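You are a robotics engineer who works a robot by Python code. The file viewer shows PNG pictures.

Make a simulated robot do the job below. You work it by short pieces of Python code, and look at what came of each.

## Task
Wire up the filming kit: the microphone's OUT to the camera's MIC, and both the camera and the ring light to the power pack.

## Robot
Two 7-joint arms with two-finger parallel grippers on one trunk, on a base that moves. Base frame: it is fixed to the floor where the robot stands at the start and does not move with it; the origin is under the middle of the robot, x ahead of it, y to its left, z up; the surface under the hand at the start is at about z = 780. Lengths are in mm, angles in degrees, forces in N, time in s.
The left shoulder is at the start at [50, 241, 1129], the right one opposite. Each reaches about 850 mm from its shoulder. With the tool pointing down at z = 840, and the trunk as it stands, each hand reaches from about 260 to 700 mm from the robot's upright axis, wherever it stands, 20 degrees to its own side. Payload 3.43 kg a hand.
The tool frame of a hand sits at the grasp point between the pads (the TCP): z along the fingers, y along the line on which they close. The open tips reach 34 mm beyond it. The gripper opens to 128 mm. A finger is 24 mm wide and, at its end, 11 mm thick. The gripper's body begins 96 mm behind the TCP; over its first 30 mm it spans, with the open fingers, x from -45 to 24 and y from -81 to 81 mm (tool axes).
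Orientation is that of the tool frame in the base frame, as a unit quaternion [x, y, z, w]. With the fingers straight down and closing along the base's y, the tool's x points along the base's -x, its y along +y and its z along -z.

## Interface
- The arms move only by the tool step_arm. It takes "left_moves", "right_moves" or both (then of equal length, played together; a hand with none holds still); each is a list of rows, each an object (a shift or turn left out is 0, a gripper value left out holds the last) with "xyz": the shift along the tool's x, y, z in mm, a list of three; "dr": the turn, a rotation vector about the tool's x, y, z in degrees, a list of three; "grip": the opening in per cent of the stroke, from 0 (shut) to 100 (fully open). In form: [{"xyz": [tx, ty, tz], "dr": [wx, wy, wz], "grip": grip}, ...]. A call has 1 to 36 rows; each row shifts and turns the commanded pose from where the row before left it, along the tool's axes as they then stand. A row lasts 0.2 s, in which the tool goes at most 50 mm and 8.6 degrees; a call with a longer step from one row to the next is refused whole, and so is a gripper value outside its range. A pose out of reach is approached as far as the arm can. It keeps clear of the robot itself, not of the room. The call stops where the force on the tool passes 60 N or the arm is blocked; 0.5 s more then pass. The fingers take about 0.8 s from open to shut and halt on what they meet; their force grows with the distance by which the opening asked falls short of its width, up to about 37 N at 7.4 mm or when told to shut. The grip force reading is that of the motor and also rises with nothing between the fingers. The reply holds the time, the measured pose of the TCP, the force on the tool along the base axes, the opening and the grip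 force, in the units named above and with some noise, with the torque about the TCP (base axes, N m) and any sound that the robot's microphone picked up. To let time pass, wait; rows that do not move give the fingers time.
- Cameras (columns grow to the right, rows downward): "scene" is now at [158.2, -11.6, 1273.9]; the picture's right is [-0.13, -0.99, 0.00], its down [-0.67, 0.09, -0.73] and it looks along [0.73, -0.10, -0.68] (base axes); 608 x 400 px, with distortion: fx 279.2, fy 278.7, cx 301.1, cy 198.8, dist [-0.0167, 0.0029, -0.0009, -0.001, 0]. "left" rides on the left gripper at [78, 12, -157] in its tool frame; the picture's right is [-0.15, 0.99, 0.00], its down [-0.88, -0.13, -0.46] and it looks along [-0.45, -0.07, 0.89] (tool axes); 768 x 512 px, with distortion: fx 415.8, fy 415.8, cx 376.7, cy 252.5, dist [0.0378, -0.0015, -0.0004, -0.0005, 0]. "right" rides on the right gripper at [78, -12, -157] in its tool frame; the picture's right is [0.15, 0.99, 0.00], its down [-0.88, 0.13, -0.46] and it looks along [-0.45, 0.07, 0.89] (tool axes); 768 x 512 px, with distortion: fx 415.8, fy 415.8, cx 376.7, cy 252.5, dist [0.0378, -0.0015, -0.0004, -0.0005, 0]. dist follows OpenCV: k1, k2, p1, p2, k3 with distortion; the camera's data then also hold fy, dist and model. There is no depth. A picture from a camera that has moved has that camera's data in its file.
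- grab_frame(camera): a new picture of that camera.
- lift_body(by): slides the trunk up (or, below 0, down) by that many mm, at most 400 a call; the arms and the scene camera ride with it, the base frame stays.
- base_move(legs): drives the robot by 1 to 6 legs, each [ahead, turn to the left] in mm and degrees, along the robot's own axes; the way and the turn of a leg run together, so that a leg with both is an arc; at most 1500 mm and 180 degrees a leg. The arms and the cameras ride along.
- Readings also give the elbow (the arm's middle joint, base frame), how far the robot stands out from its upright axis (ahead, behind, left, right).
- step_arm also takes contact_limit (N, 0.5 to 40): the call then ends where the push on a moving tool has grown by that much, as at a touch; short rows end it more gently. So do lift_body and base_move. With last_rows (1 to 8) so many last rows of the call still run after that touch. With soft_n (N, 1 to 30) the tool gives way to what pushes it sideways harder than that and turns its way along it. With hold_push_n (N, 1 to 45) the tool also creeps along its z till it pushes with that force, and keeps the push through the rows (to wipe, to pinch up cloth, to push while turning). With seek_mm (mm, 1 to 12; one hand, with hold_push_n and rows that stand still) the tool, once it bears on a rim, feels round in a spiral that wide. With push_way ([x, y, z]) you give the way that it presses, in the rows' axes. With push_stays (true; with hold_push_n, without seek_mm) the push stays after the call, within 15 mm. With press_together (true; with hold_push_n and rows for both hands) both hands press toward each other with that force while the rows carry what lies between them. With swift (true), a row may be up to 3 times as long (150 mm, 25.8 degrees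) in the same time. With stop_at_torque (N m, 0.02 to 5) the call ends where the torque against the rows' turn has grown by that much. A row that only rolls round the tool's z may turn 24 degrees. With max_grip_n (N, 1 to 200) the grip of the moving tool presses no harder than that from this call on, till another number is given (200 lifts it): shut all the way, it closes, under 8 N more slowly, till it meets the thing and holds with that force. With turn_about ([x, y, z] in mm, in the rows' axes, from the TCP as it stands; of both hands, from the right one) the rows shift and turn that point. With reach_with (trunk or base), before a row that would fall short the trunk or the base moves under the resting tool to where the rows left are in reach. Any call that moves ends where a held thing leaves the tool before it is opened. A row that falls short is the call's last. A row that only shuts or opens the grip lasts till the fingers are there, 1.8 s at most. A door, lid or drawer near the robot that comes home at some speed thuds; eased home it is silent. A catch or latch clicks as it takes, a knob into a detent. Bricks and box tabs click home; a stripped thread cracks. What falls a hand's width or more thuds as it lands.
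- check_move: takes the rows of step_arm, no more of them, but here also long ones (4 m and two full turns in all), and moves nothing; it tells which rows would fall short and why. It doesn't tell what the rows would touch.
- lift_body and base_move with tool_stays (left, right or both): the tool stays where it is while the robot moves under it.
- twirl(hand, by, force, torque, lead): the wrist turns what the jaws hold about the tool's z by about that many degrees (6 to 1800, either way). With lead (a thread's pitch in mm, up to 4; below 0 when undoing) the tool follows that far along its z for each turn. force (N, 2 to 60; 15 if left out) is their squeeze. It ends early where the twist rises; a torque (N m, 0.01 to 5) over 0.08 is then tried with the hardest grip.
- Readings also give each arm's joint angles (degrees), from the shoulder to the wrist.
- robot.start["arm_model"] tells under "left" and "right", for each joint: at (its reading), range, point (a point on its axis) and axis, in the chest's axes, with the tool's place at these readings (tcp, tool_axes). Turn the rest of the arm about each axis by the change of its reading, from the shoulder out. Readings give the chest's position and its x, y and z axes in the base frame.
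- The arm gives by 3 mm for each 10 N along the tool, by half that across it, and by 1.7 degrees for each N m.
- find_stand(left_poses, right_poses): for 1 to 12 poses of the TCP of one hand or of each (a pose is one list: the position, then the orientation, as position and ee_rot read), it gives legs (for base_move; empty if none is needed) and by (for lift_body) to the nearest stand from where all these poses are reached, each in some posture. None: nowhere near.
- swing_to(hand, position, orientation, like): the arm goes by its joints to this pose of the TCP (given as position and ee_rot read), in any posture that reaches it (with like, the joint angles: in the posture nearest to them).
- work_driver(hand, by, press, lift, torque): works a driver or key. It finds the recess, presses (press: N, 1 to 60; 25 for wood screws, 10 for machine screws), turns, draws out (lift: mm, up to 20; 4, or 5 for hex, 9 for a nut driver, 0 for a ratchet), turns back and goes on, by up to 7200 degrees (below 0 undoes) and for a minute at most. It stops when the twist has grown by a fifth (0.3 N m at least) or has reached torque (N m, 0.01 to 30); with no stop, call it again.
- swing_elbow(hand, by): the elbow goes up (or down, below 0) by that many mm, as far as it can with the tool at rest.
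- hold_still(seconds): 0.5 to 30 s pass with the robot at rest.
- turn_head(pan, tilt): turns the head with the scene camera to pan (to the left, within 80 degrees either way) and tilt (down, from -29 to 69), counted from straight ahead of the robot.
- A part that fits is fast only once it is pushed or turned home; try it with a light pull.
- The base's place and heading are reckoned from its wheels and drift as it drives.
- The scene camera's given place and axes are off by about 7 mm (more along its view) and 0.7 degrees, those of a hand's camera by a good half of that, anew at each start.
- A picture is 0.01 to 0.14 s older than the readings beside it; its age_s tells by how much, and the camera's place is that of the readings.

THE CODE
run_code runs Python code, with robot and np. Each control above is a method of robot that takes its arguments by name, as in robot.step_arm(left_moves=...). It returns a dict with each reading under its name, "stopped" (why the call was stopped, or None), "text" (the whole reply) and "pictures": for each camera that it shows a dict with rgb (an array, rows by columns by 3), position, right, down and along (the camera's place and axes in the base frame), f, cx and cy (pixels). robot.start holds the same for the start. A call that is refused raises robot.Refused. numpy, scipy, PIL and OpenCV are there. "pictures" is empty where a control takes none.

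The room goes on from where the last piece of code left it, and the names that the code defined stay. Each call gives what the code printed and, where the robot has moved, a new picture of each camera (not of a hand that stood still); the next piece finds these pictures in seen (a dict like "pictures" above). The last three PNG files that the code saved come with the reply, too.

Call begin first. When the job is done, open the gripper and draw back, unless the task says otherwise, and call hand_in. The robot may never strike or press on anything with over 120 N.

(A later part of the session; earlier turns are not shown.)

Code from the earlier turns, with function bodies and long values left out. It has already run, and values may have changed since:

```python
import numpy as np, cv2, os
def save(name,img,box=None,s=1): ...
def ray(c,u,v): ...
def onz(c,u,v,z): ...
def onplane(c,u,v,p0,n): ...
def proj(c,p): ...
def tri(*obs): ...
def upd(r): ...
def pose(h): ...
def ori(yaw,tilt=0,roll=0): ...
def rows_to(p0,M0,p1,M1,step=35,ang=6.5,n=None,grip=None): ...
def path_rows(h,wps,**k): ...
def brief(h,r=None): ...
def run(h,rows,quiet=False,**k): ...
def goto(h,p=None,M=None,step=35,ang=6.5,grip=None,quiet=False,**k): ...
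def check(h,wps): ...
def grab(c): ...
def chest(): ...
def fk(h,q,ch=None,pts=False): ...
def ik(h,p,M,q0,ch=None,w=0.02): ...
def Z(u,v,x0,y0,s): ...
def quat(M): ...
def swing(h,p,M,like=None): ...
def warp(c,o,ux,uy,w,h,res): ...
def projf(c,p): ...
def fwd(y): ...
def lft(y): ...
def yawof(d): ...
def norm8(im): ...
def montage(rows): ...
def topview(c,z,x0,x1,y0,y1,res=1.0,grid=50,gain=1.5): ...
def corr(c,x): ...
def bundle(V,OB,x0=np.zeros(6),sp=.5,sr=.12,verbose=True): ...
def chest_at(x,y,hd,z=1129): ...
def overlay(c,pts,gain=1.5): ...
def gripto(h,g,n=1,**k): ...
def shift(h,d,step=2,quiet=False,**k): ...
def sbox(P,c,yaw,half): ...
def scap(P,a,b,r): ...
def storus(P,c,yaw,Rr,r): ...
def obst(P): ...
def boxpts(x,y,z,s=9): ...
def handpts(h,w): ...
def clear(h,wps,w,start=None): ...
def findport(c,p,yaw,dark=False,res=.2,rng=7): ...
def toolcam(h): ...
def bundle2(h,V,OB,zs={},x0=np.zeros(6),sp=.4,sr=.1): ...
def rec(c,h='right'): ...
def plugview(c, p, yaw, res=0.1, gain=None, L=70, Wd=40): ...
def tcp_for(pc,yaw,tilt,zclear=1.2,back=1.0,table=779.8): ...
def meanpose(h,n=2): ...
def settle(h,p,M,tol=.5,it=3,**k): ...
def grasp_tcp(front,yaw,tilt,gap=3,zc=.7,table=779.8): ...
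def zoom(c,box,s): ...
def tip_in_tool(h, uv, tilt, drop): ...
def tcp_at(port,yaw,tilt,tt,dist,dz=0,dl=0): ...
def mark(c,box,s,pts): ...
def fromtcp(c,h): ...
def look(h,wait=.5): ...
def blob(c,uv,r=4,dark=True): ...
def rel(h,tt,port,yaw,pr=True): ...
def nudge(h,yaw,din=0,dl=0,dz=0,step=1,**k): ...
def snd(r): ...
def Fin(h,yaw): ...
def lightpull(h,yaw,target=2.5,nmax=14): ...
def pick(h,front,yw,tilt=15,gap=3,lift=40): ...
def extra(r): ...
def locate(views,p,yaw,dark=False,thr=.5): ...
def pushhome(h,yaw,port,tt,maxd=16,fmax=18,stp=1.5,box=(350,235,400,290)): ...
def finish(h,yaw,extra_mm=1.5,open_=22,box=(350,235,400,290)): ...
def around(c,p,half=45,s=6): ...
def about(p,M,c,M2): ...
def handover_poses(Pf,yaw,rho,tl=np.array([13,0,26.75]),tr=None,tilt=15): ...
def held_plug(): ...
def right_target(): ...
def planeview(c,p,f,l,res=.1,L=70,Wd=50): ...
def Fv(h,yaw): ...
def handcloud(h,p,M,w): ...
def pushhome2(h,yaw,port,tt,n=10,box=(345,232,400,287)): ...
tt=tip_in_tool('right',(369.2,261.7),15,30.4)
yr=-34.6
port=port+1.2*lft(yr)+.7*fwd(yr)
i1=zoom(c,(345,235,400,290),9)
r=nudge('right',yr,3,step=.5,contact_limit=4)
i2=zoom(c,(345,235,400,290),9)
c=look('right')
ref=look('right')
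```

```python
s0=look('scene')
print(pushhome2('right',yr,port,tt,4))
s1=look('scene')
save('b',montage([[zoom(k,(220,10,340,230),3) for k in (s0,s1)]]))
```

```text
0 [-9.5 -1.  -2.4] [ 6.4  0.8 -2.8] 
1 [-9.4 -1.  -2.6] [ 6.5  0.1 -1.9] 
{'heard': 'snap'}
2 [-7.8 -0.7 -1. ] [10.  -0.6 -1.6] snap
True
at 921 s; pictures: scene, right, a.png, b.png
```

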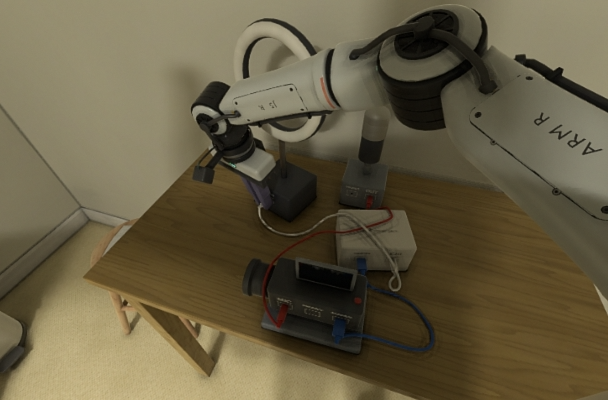

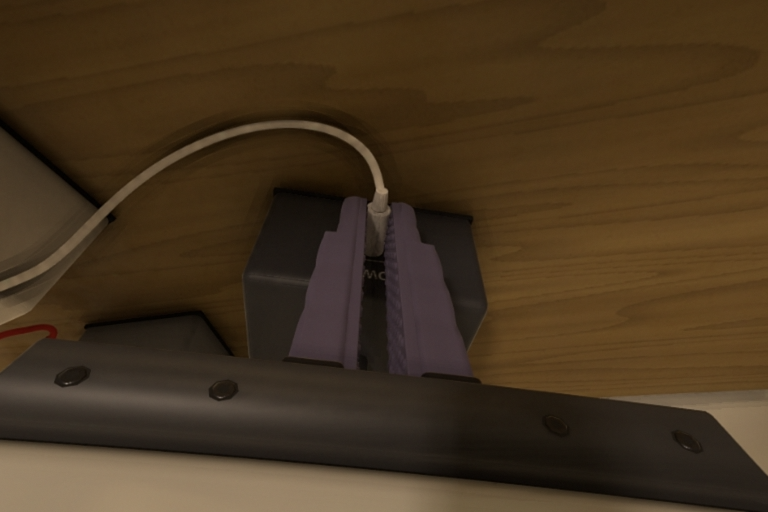

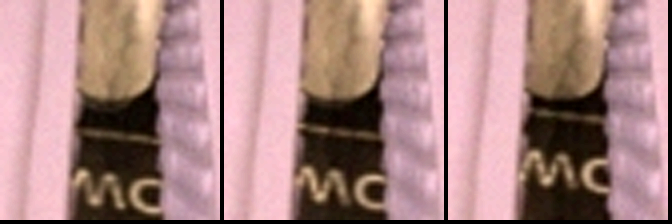

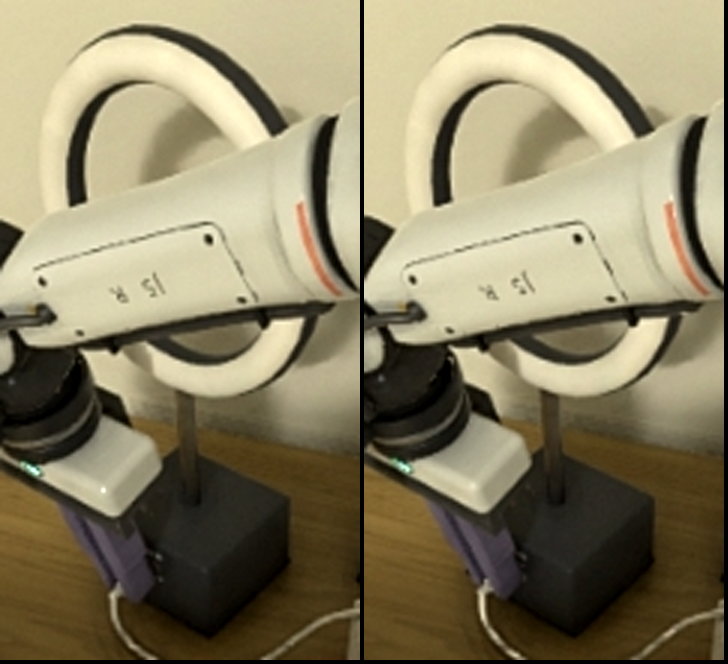

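```python
finish('right',yr,1.5,20,box=(345,232,400,287))
print(brief('right'))
```

```text
seat force -7.184663929070922
pull forces [-7.7, -7.5, -5.7, -5.5, -6.0, -3.2, -2.7, -3.1, -2.9, -1.3, 1.5, 1.3, 1.6, 4.0]
rest -0.7043158932998896
right p [712.2 191.6 855.1] yaw -34.9 tilt 15.1 roll -0.2 F [0.4, 0.1, 1.0] w 25.5 gf 0.2 q [  99.    5. -125.   56.  -77.   72.  -71.] stop None
right p [712.2 191.8 855.1] yaw -34.9 tilt 15.1 roll -0.2 F [-0.1, 0.1, -0.3] w 25.5 gf 0.1 q [  99.    5. -125.   56.  -77.   72.  -71.] stop None
None
at 938 s; pictures: scene, right, a.png
```

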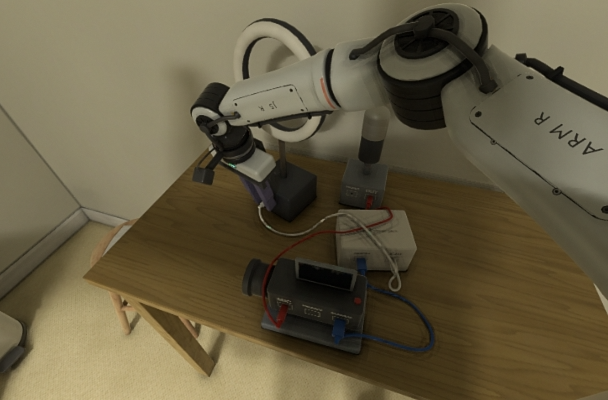

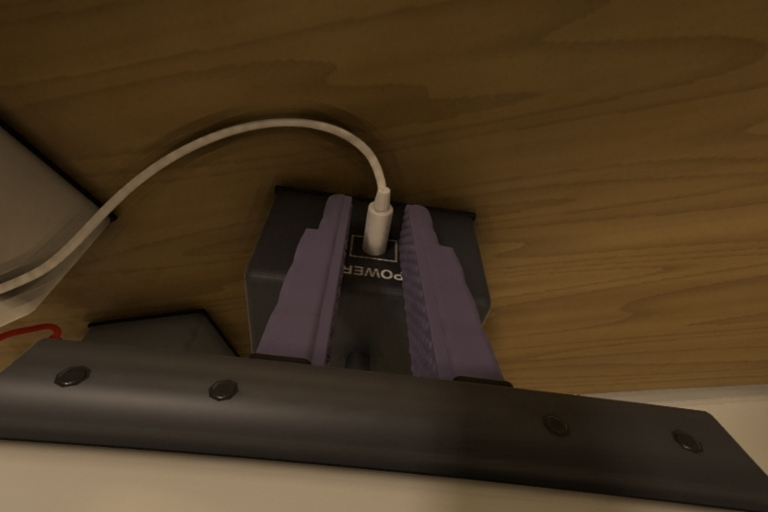

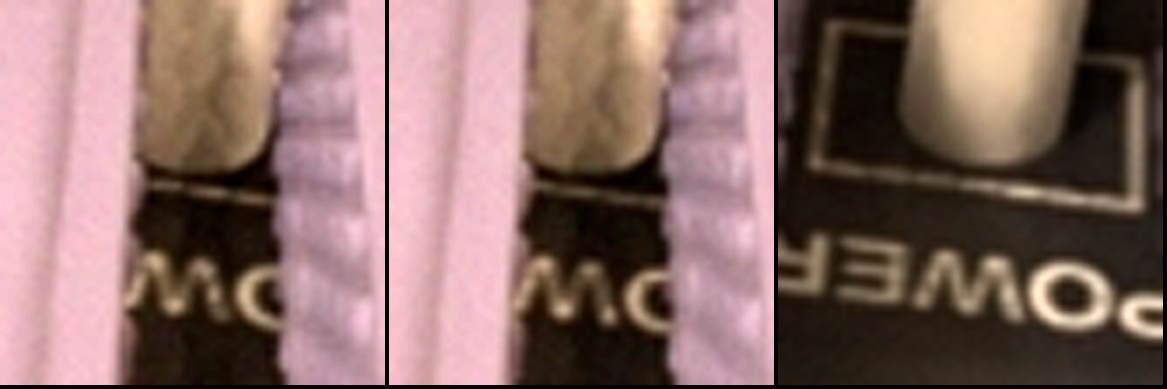

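```python
p,M=pose('right')
print(M)
w1=p-3*fwd(yr); w2=w1-M[:,2]*25; w3=np.array([660,228,915.]); w4=np.array([620,245,960.])
wps=[(w1,M),(w2,M),(w3,M),(w4,M)]
print(w1,w2)
clear('right',wps,26)
check('right',wps)
```

```text
[[-0.8  0.6  0.2]
 [ 0.6  0.8 -0.2]
 [-0.3 -0.  -1. ]]
[709.7 193.5 855.1] [704.4 197.3 879.2]
clear: [(0.9, 'fing', 'ringbase', 0), (37.1, 'body', 'ring', 0), (39.1, 'fing', 'table', 0)]
every row is in reach
at 938 s; pictures: scene
```

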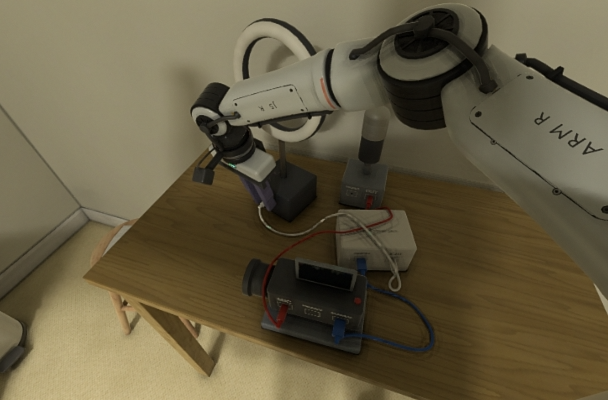

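```python
r=run('right',path_rows('right',wps[:2],step=5),contact_limit=3)
if not r['stopped']:
    r=run('right',path_rows('right',wps[2:],step=10),contact_limit=3)
c=look('right')
save('a',c)
```

```text
right p [703.1 197.1 879.4] yaw -34.9 tilt 15.1 roll -0.2 F [-0.5, 0.4, -0.7] w 25.5 gf 0.1 q [ 102.    5. -124.   58.  -76.   75.  -70.] stop None
right p [618.9 244.5 959.6] yaw -34.9 tilt 15.1 roll -0.2 F [-0.7, -0.1, -0.1] w 25.5 gf 0.1 q [ 111.   -1. -118.   66.  -72.   83.  -60.] stop None
at 945 s; pictures: scene, right, a.png
```

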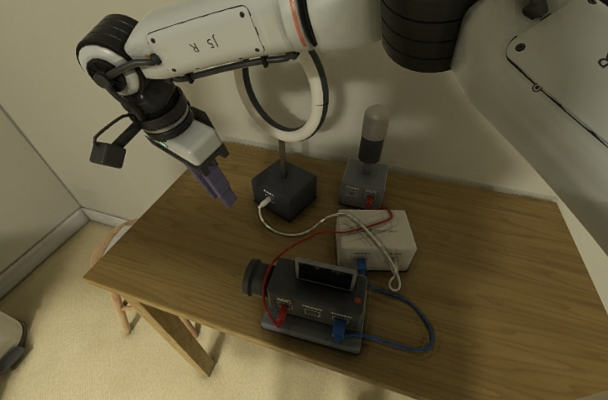

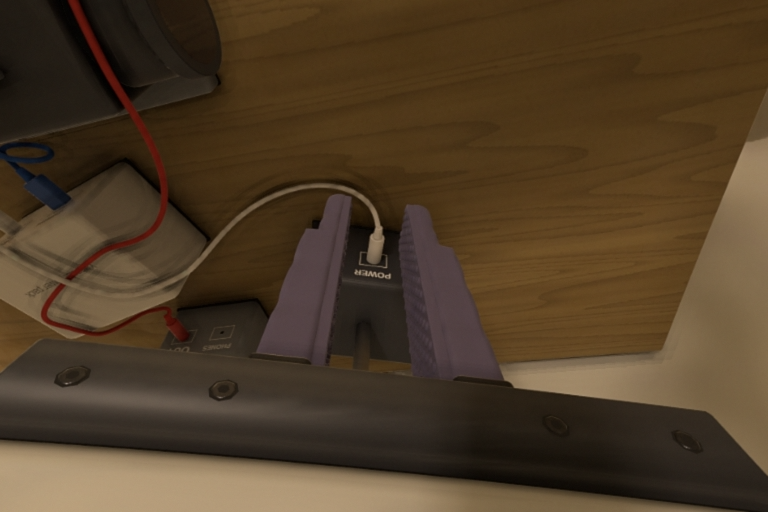

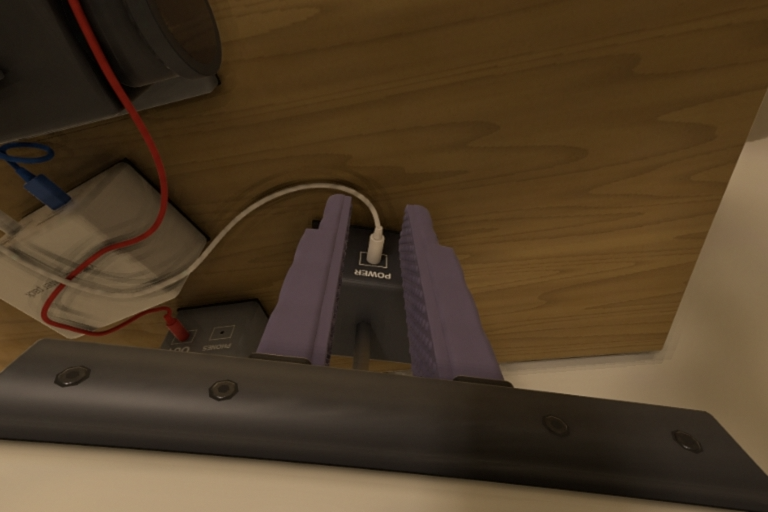

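```python
wps=[((560,220,1020),ori(-30,10)),((540,80,1020),ori(-15,5)),((575,-50,990),ori(0,0))]
clear('right',wps,128)
check('right',wps)
print(pose('left')[0])
```

```text
clear: []
every row is in reach
[ 277.   503.6 1089.6]
at 945 s; pictures: scene
```

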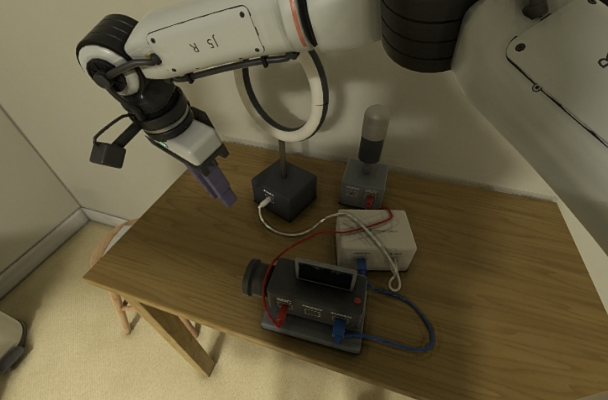

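```python
r=run('right',path_rows('right',wps[:1],step=10),contact_limit=4)
gripto('right',100,1)
if not r['stopped']:
    r=run('right',path_rows('right',wps[1:],step=15,ang=4),contact_limit=4)
c=look('right')
save('a',c,(230,100,530,340),4)
```

```text
right p [ 560.7  220.2 1020.2] yaw -29.7 tilt 10.2 roll 0.1 F [-0.3, 0.2, 0.1] w 25.5 gf 0.0 q [ 120.    7. -112.   82.  -66.   85.  -58.] stop None
right p [ 560.8  220.4 1020.2] yaw -29.7 tilt 10.2 roll -0.0 F [0.5, -0.7, 0.8] w 127.5 gf 0.1 q [ 120.    7. -112.   82.  -66.   85.  -58.] stop None
right p [574.1 -49.3 990.7] yaw -0.0 tilt -0.3 roll 0.2 F [0.9, 0.0, -0.1] w 127.5 gf 0.0 q [ 125.   63. -116.  120.  -73.   88. -102.] stop None
at 963 s; pictures: scene, right, a.png
```

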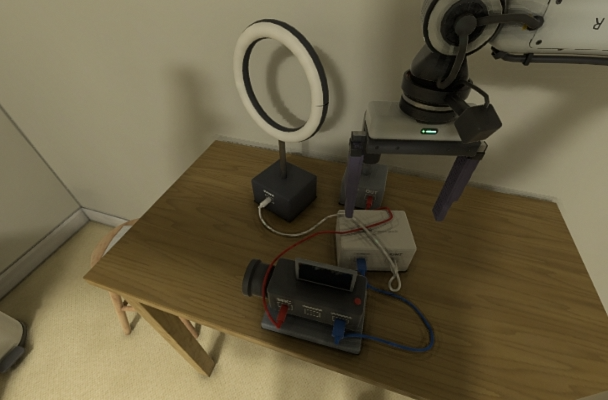

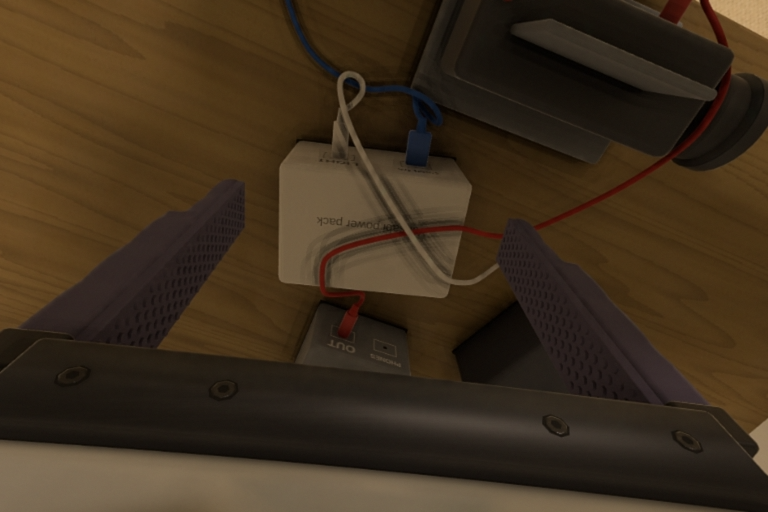

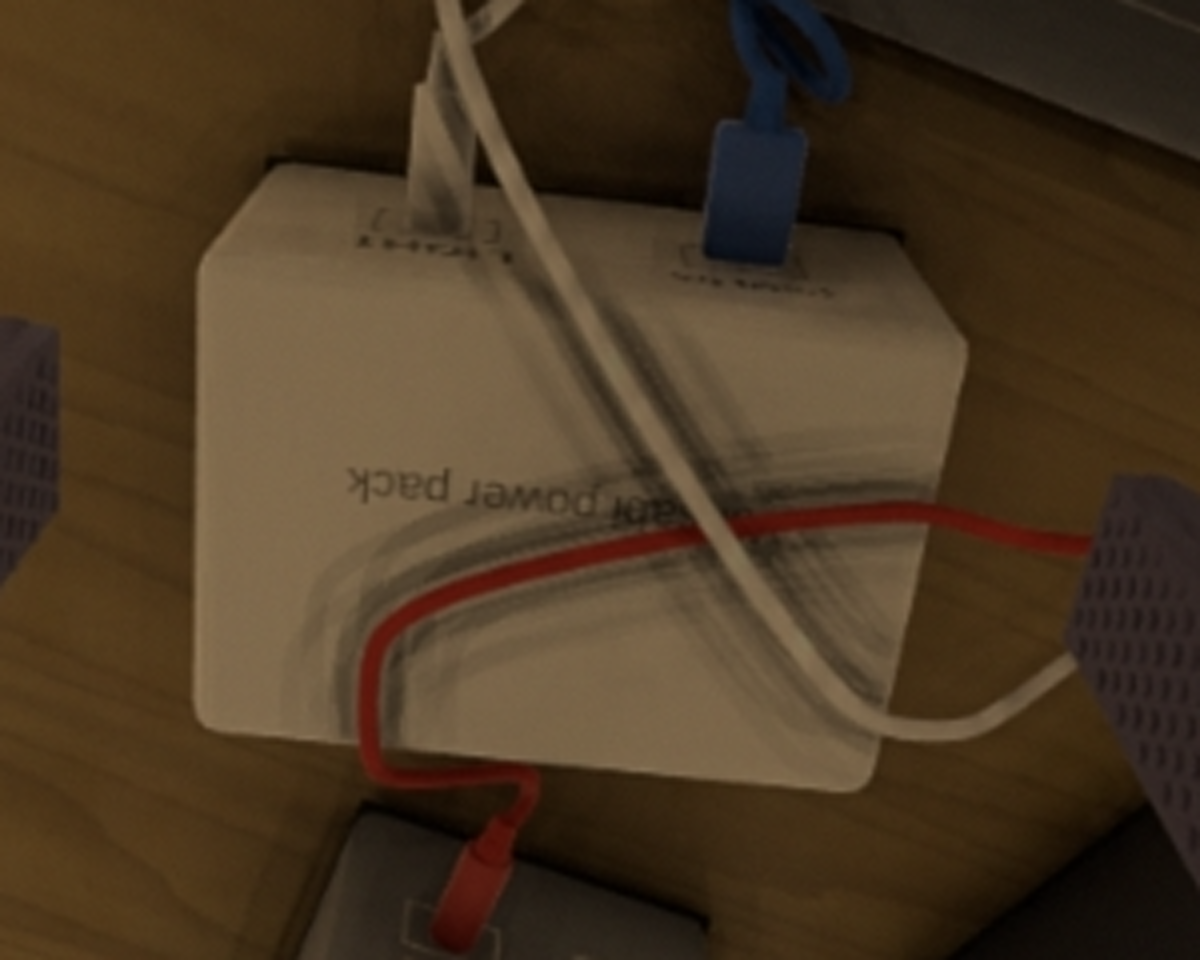

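```python
wps=[((540,-30,1030),ori(-3,0)),((440,70,1020),ori(-5,0))]
clear('right',wps,128)
r=check('right',wps)
if 'every row' in r['text']:
    r=run('right',path_rows('right',wps,step=15,ang=4),contact_limit=4)
    c=look('right')
    save('a',c,(250,100,520,300),4)
```

```text
clear: []
every row is in reach
right p [ 441.7   69.4 1018.5] yaw -5.2 tilt 0.2 roll -0.1 F [0.7, 0.3, 0.8] w 127.5 gf 0.0 q [ 129.   36. -107.  127.  -60.   78.  -66.] stop None
at 972 s; pictures: scene, right, a.png
```

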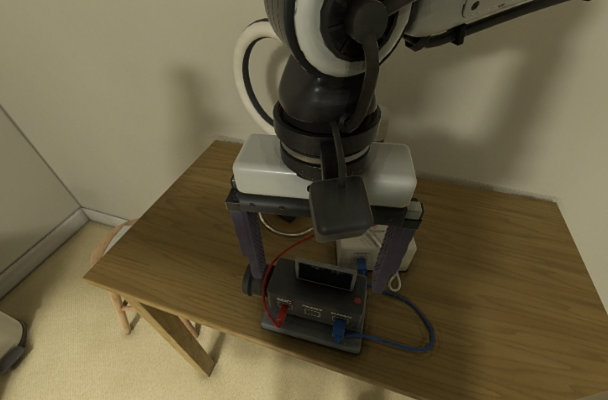

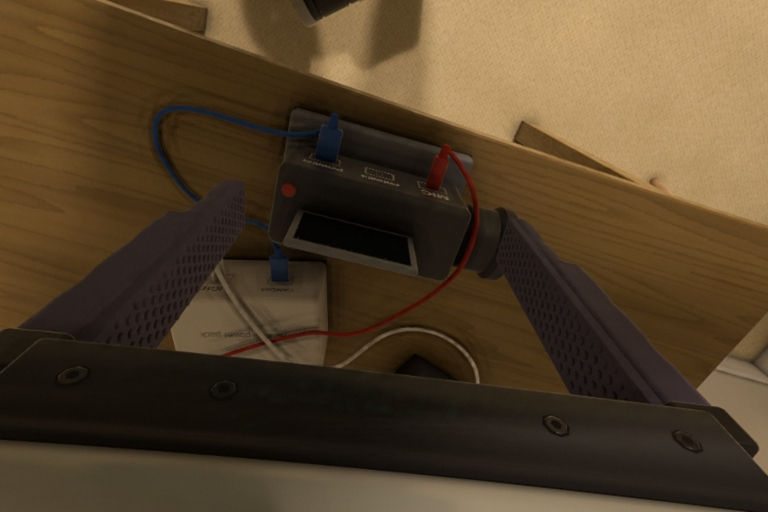

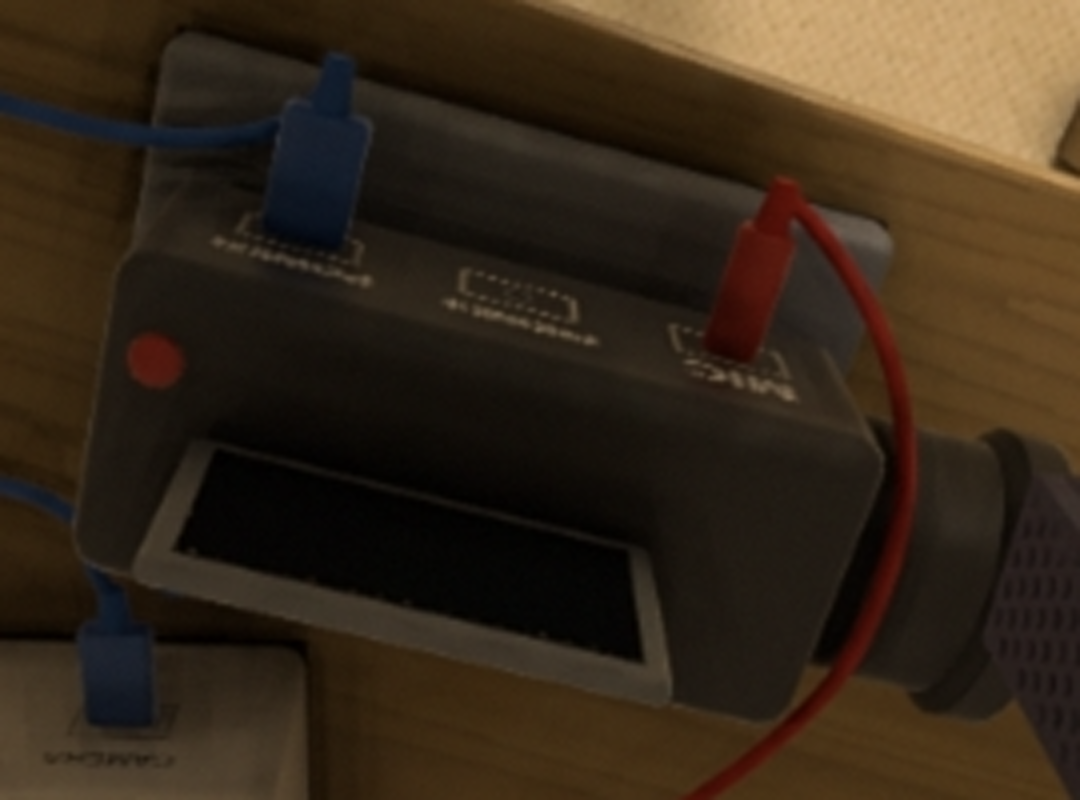

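```python
wps=[((470,-40,1050),ori(-3,0)),((480,-220,1060),ori(0,0))]
clear('right',wps,128)
r=check('right',wps)
if 'every row' in r['text']:
    r=run('right',path_rows('right',wps,step=15,ang=4),contact_limit=4)
gripto('left',100,1)
upd(robot.hold_still(seconds=3))
s=look('scene')
save('a',s,(215,10,455,370),3)
s00=robot.start['pictures']['scene']
save('b',s00,None,2)
print({k:v for k,v in s['raw'].items() if k!='rgb'})
```

```text
clear: []
every row is in reach
right p [ 478.1 -216.7 1058.8] yaw -0.2 tilt -0.0 roll 0.1 F [0.8, -0.1, -0.6] w 127.5 gf 0.1 q [  97.  102.  -60.  136.  -63.  116. -115.] stop None
left p [ 277.   503.7 1089.6] yaw 46.3 tilt -0.2 roll 0.1 F [0.2, -0.1, 0.3] w 128.1 gf 0.0 q [ 112.   73.  -80.  115.  -70.  114. -112.] stop None
{'position': array([ 262.3,   76.7, 1294.7]), 'right': array([ 0.1, -1. ,  0. ]), 'down': array([-0.7, -0. , -0.7]), 'along': array([ 0.7,  0. , -0.7]), 'f': 279.2, 'cx': 301.1, 'cy': 198.8, 'fy': 278.7, 'dist': array([-0.,  0., -0., -0.,  0.]), 'model': 'radial', 'age_s': 0.055}
at 990 s; pictures: scene, right, left, a.png, b.png
```

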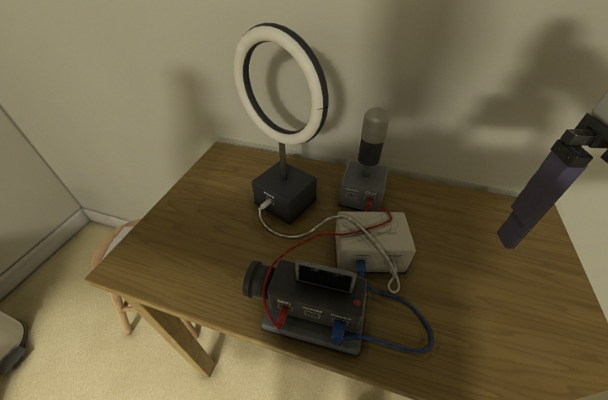

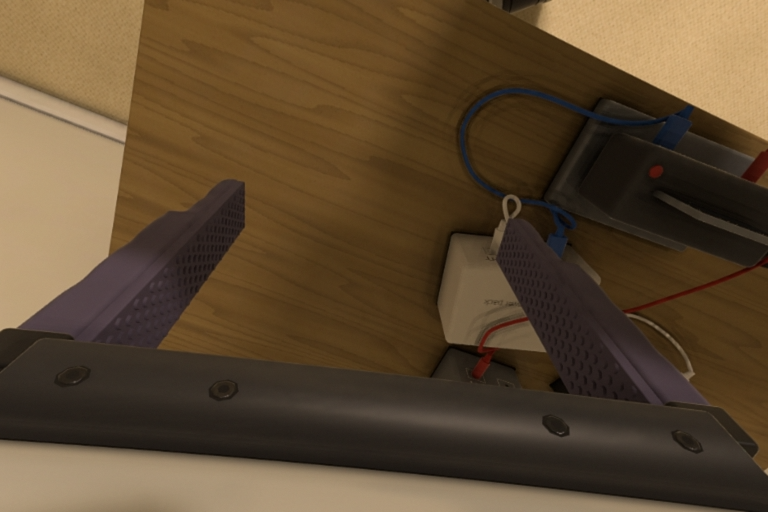

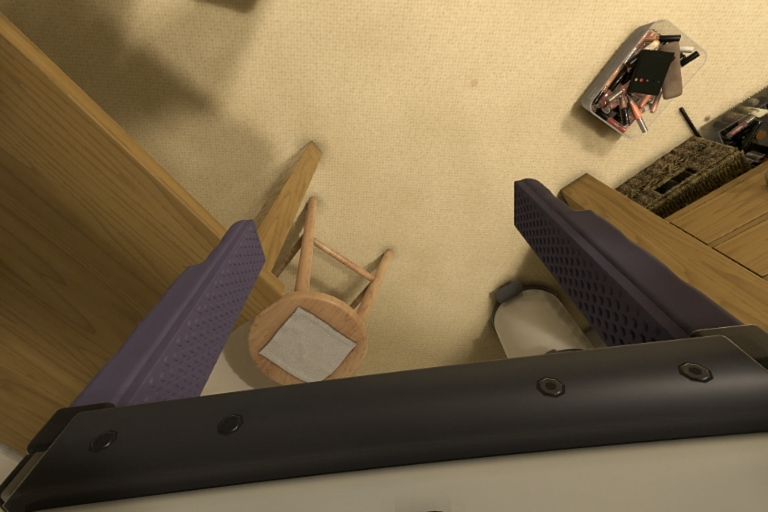

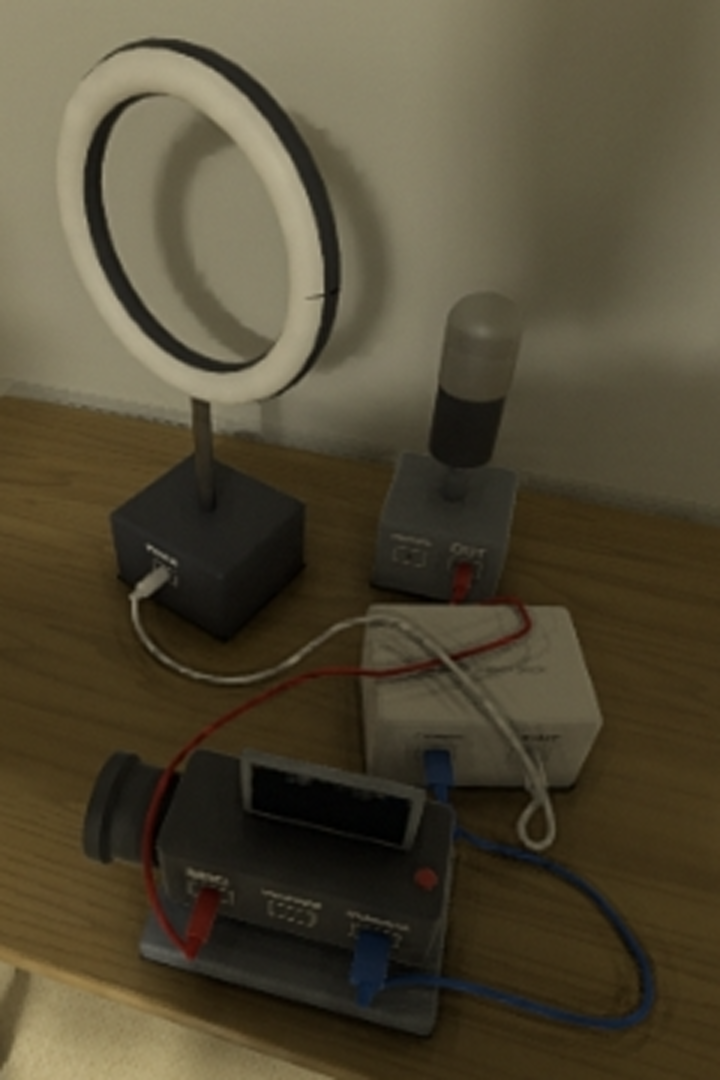

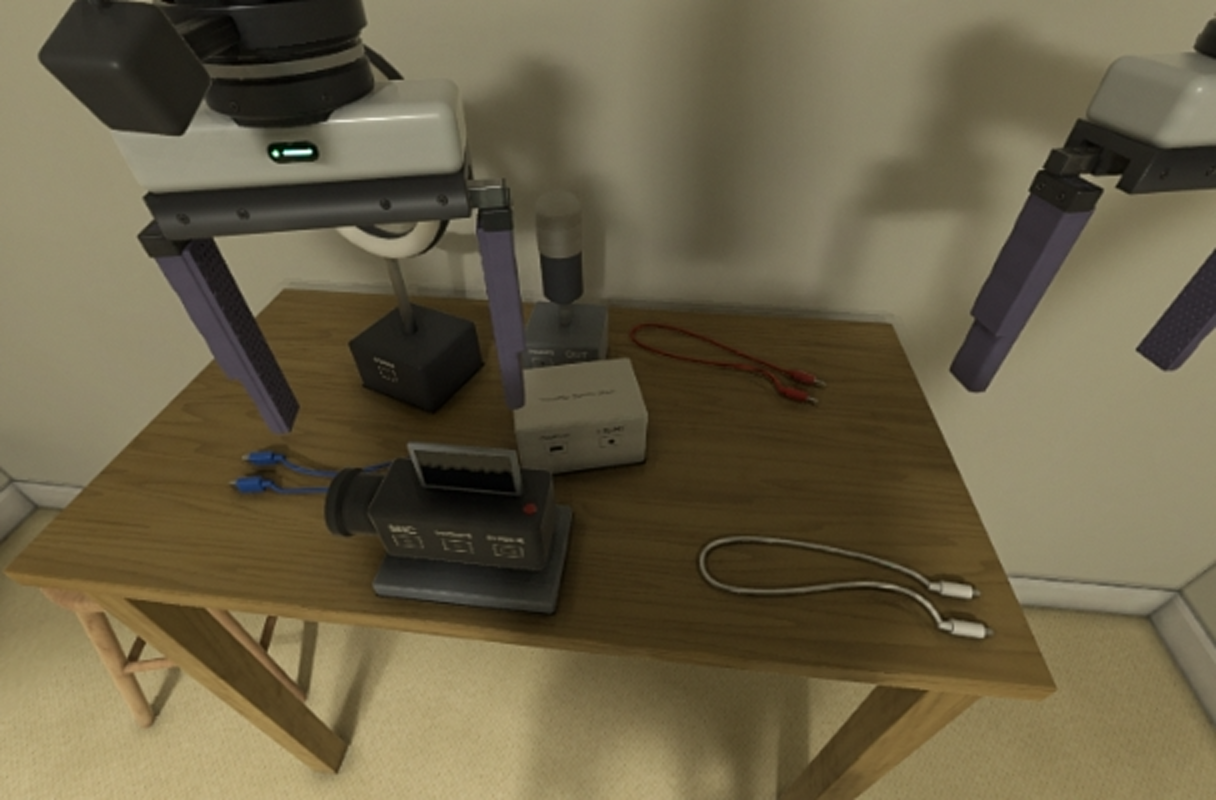

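```python
def bp_(c,uv,z):
    K=np.array([[c['f'],0,c['cx']],[0,c.get('fy',c['f']),c['cy']],[0,0,1.]])
    n=cv2.undistortPoints(np.array([[uv]],float),K,np.array(c['dist'],float))[0,0]
    d=n[0]*np.array(c['right'])+n[1]*np.array(c['down'])+np.array(c['along']);o=np.array(c['position'])
    return (o+d*(z-o[2])/d[2])[:2]
A=lambda u,v:((u+.5)/2-.5,(v+.5)/2-.5)
B=lambda u,v:(215+(u+.5)/3-.5,10+(v+.5)/3-.5)
pairs={'mic stem':(A(566,323),B(453,496),852),'mic back R':(A(608,306),B(519,472),852),'mic front R':(A(603,347),B(505,542),852),
'ring stem':(A(409,330),B(206,506),852),'ring corner':(A(433,411),B(223,640),780),
'pack back R':(A(628,360),B(566,607),857),'pack front R':(A(646,420),B(601,721),857),
'cam button':(A(530,509),B(426,878),886),'cam plate L':(A(376,590),B(139,955),785),'cam plate R':(A(554,611),B(433,1035),780),
'table far L':(A(283,289),(216,142),780),'table near L':(A(6,571),(86,278),780)}
for k,(a,b,z) in pairs.items():
    pa,pb=bp_(s00,a,z),bp_(s['raw'],b,z);print(k,pa,pb,pb-pa,round(float(np.linalg.norm(pb-pa)),1))
```

```text
mic stem [756.8 -42.2] [797.1 -47.2] [40.3 -5. ] 40.6
mic back R [ 788.9 -101.7] [ 832.5 -106.2] [43.7 -4.5] 43.9
mic front R [700.1 -83.2] [744.3 -82. ] [44.1  1.1] 44.1
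ring stem [767.7 158.3] [771.4 153.1] [ 3.7 -5.2] 6.4
ring corner [689.2 135.8] [692.  133.9] [ 2.8 -1.8] 3.3
pack back R [ 664.9 -108.4] [ 673.6 -114. ] [ 8.7 -5.6] 10.3
pack front R [ 563.4 -110.8] [ 577.  -117.4] [13.5 -6.6] 15.0
cam button [443.9  12.5] [454.1   4.9] [10.2 -7.6] 12.7
cam plate L [443.8 165.9] [443.1 159.5] [-0.7 -6.4] 6.5
cam plate R [404.3   1.3] [412.1 -11.1] [  7.8 -12.4] 14.7
table far L [1016.9  408.7] [1021.1  406. ] [ 4.2 -2.8] 5.0
table near L [512.3 533.6] [518.  533.6] [5.7 0.1] 5.7
at 990 s; pictures: none, as the robot has not moved
```

Request:
hand_in()

```text
Handed in.
```

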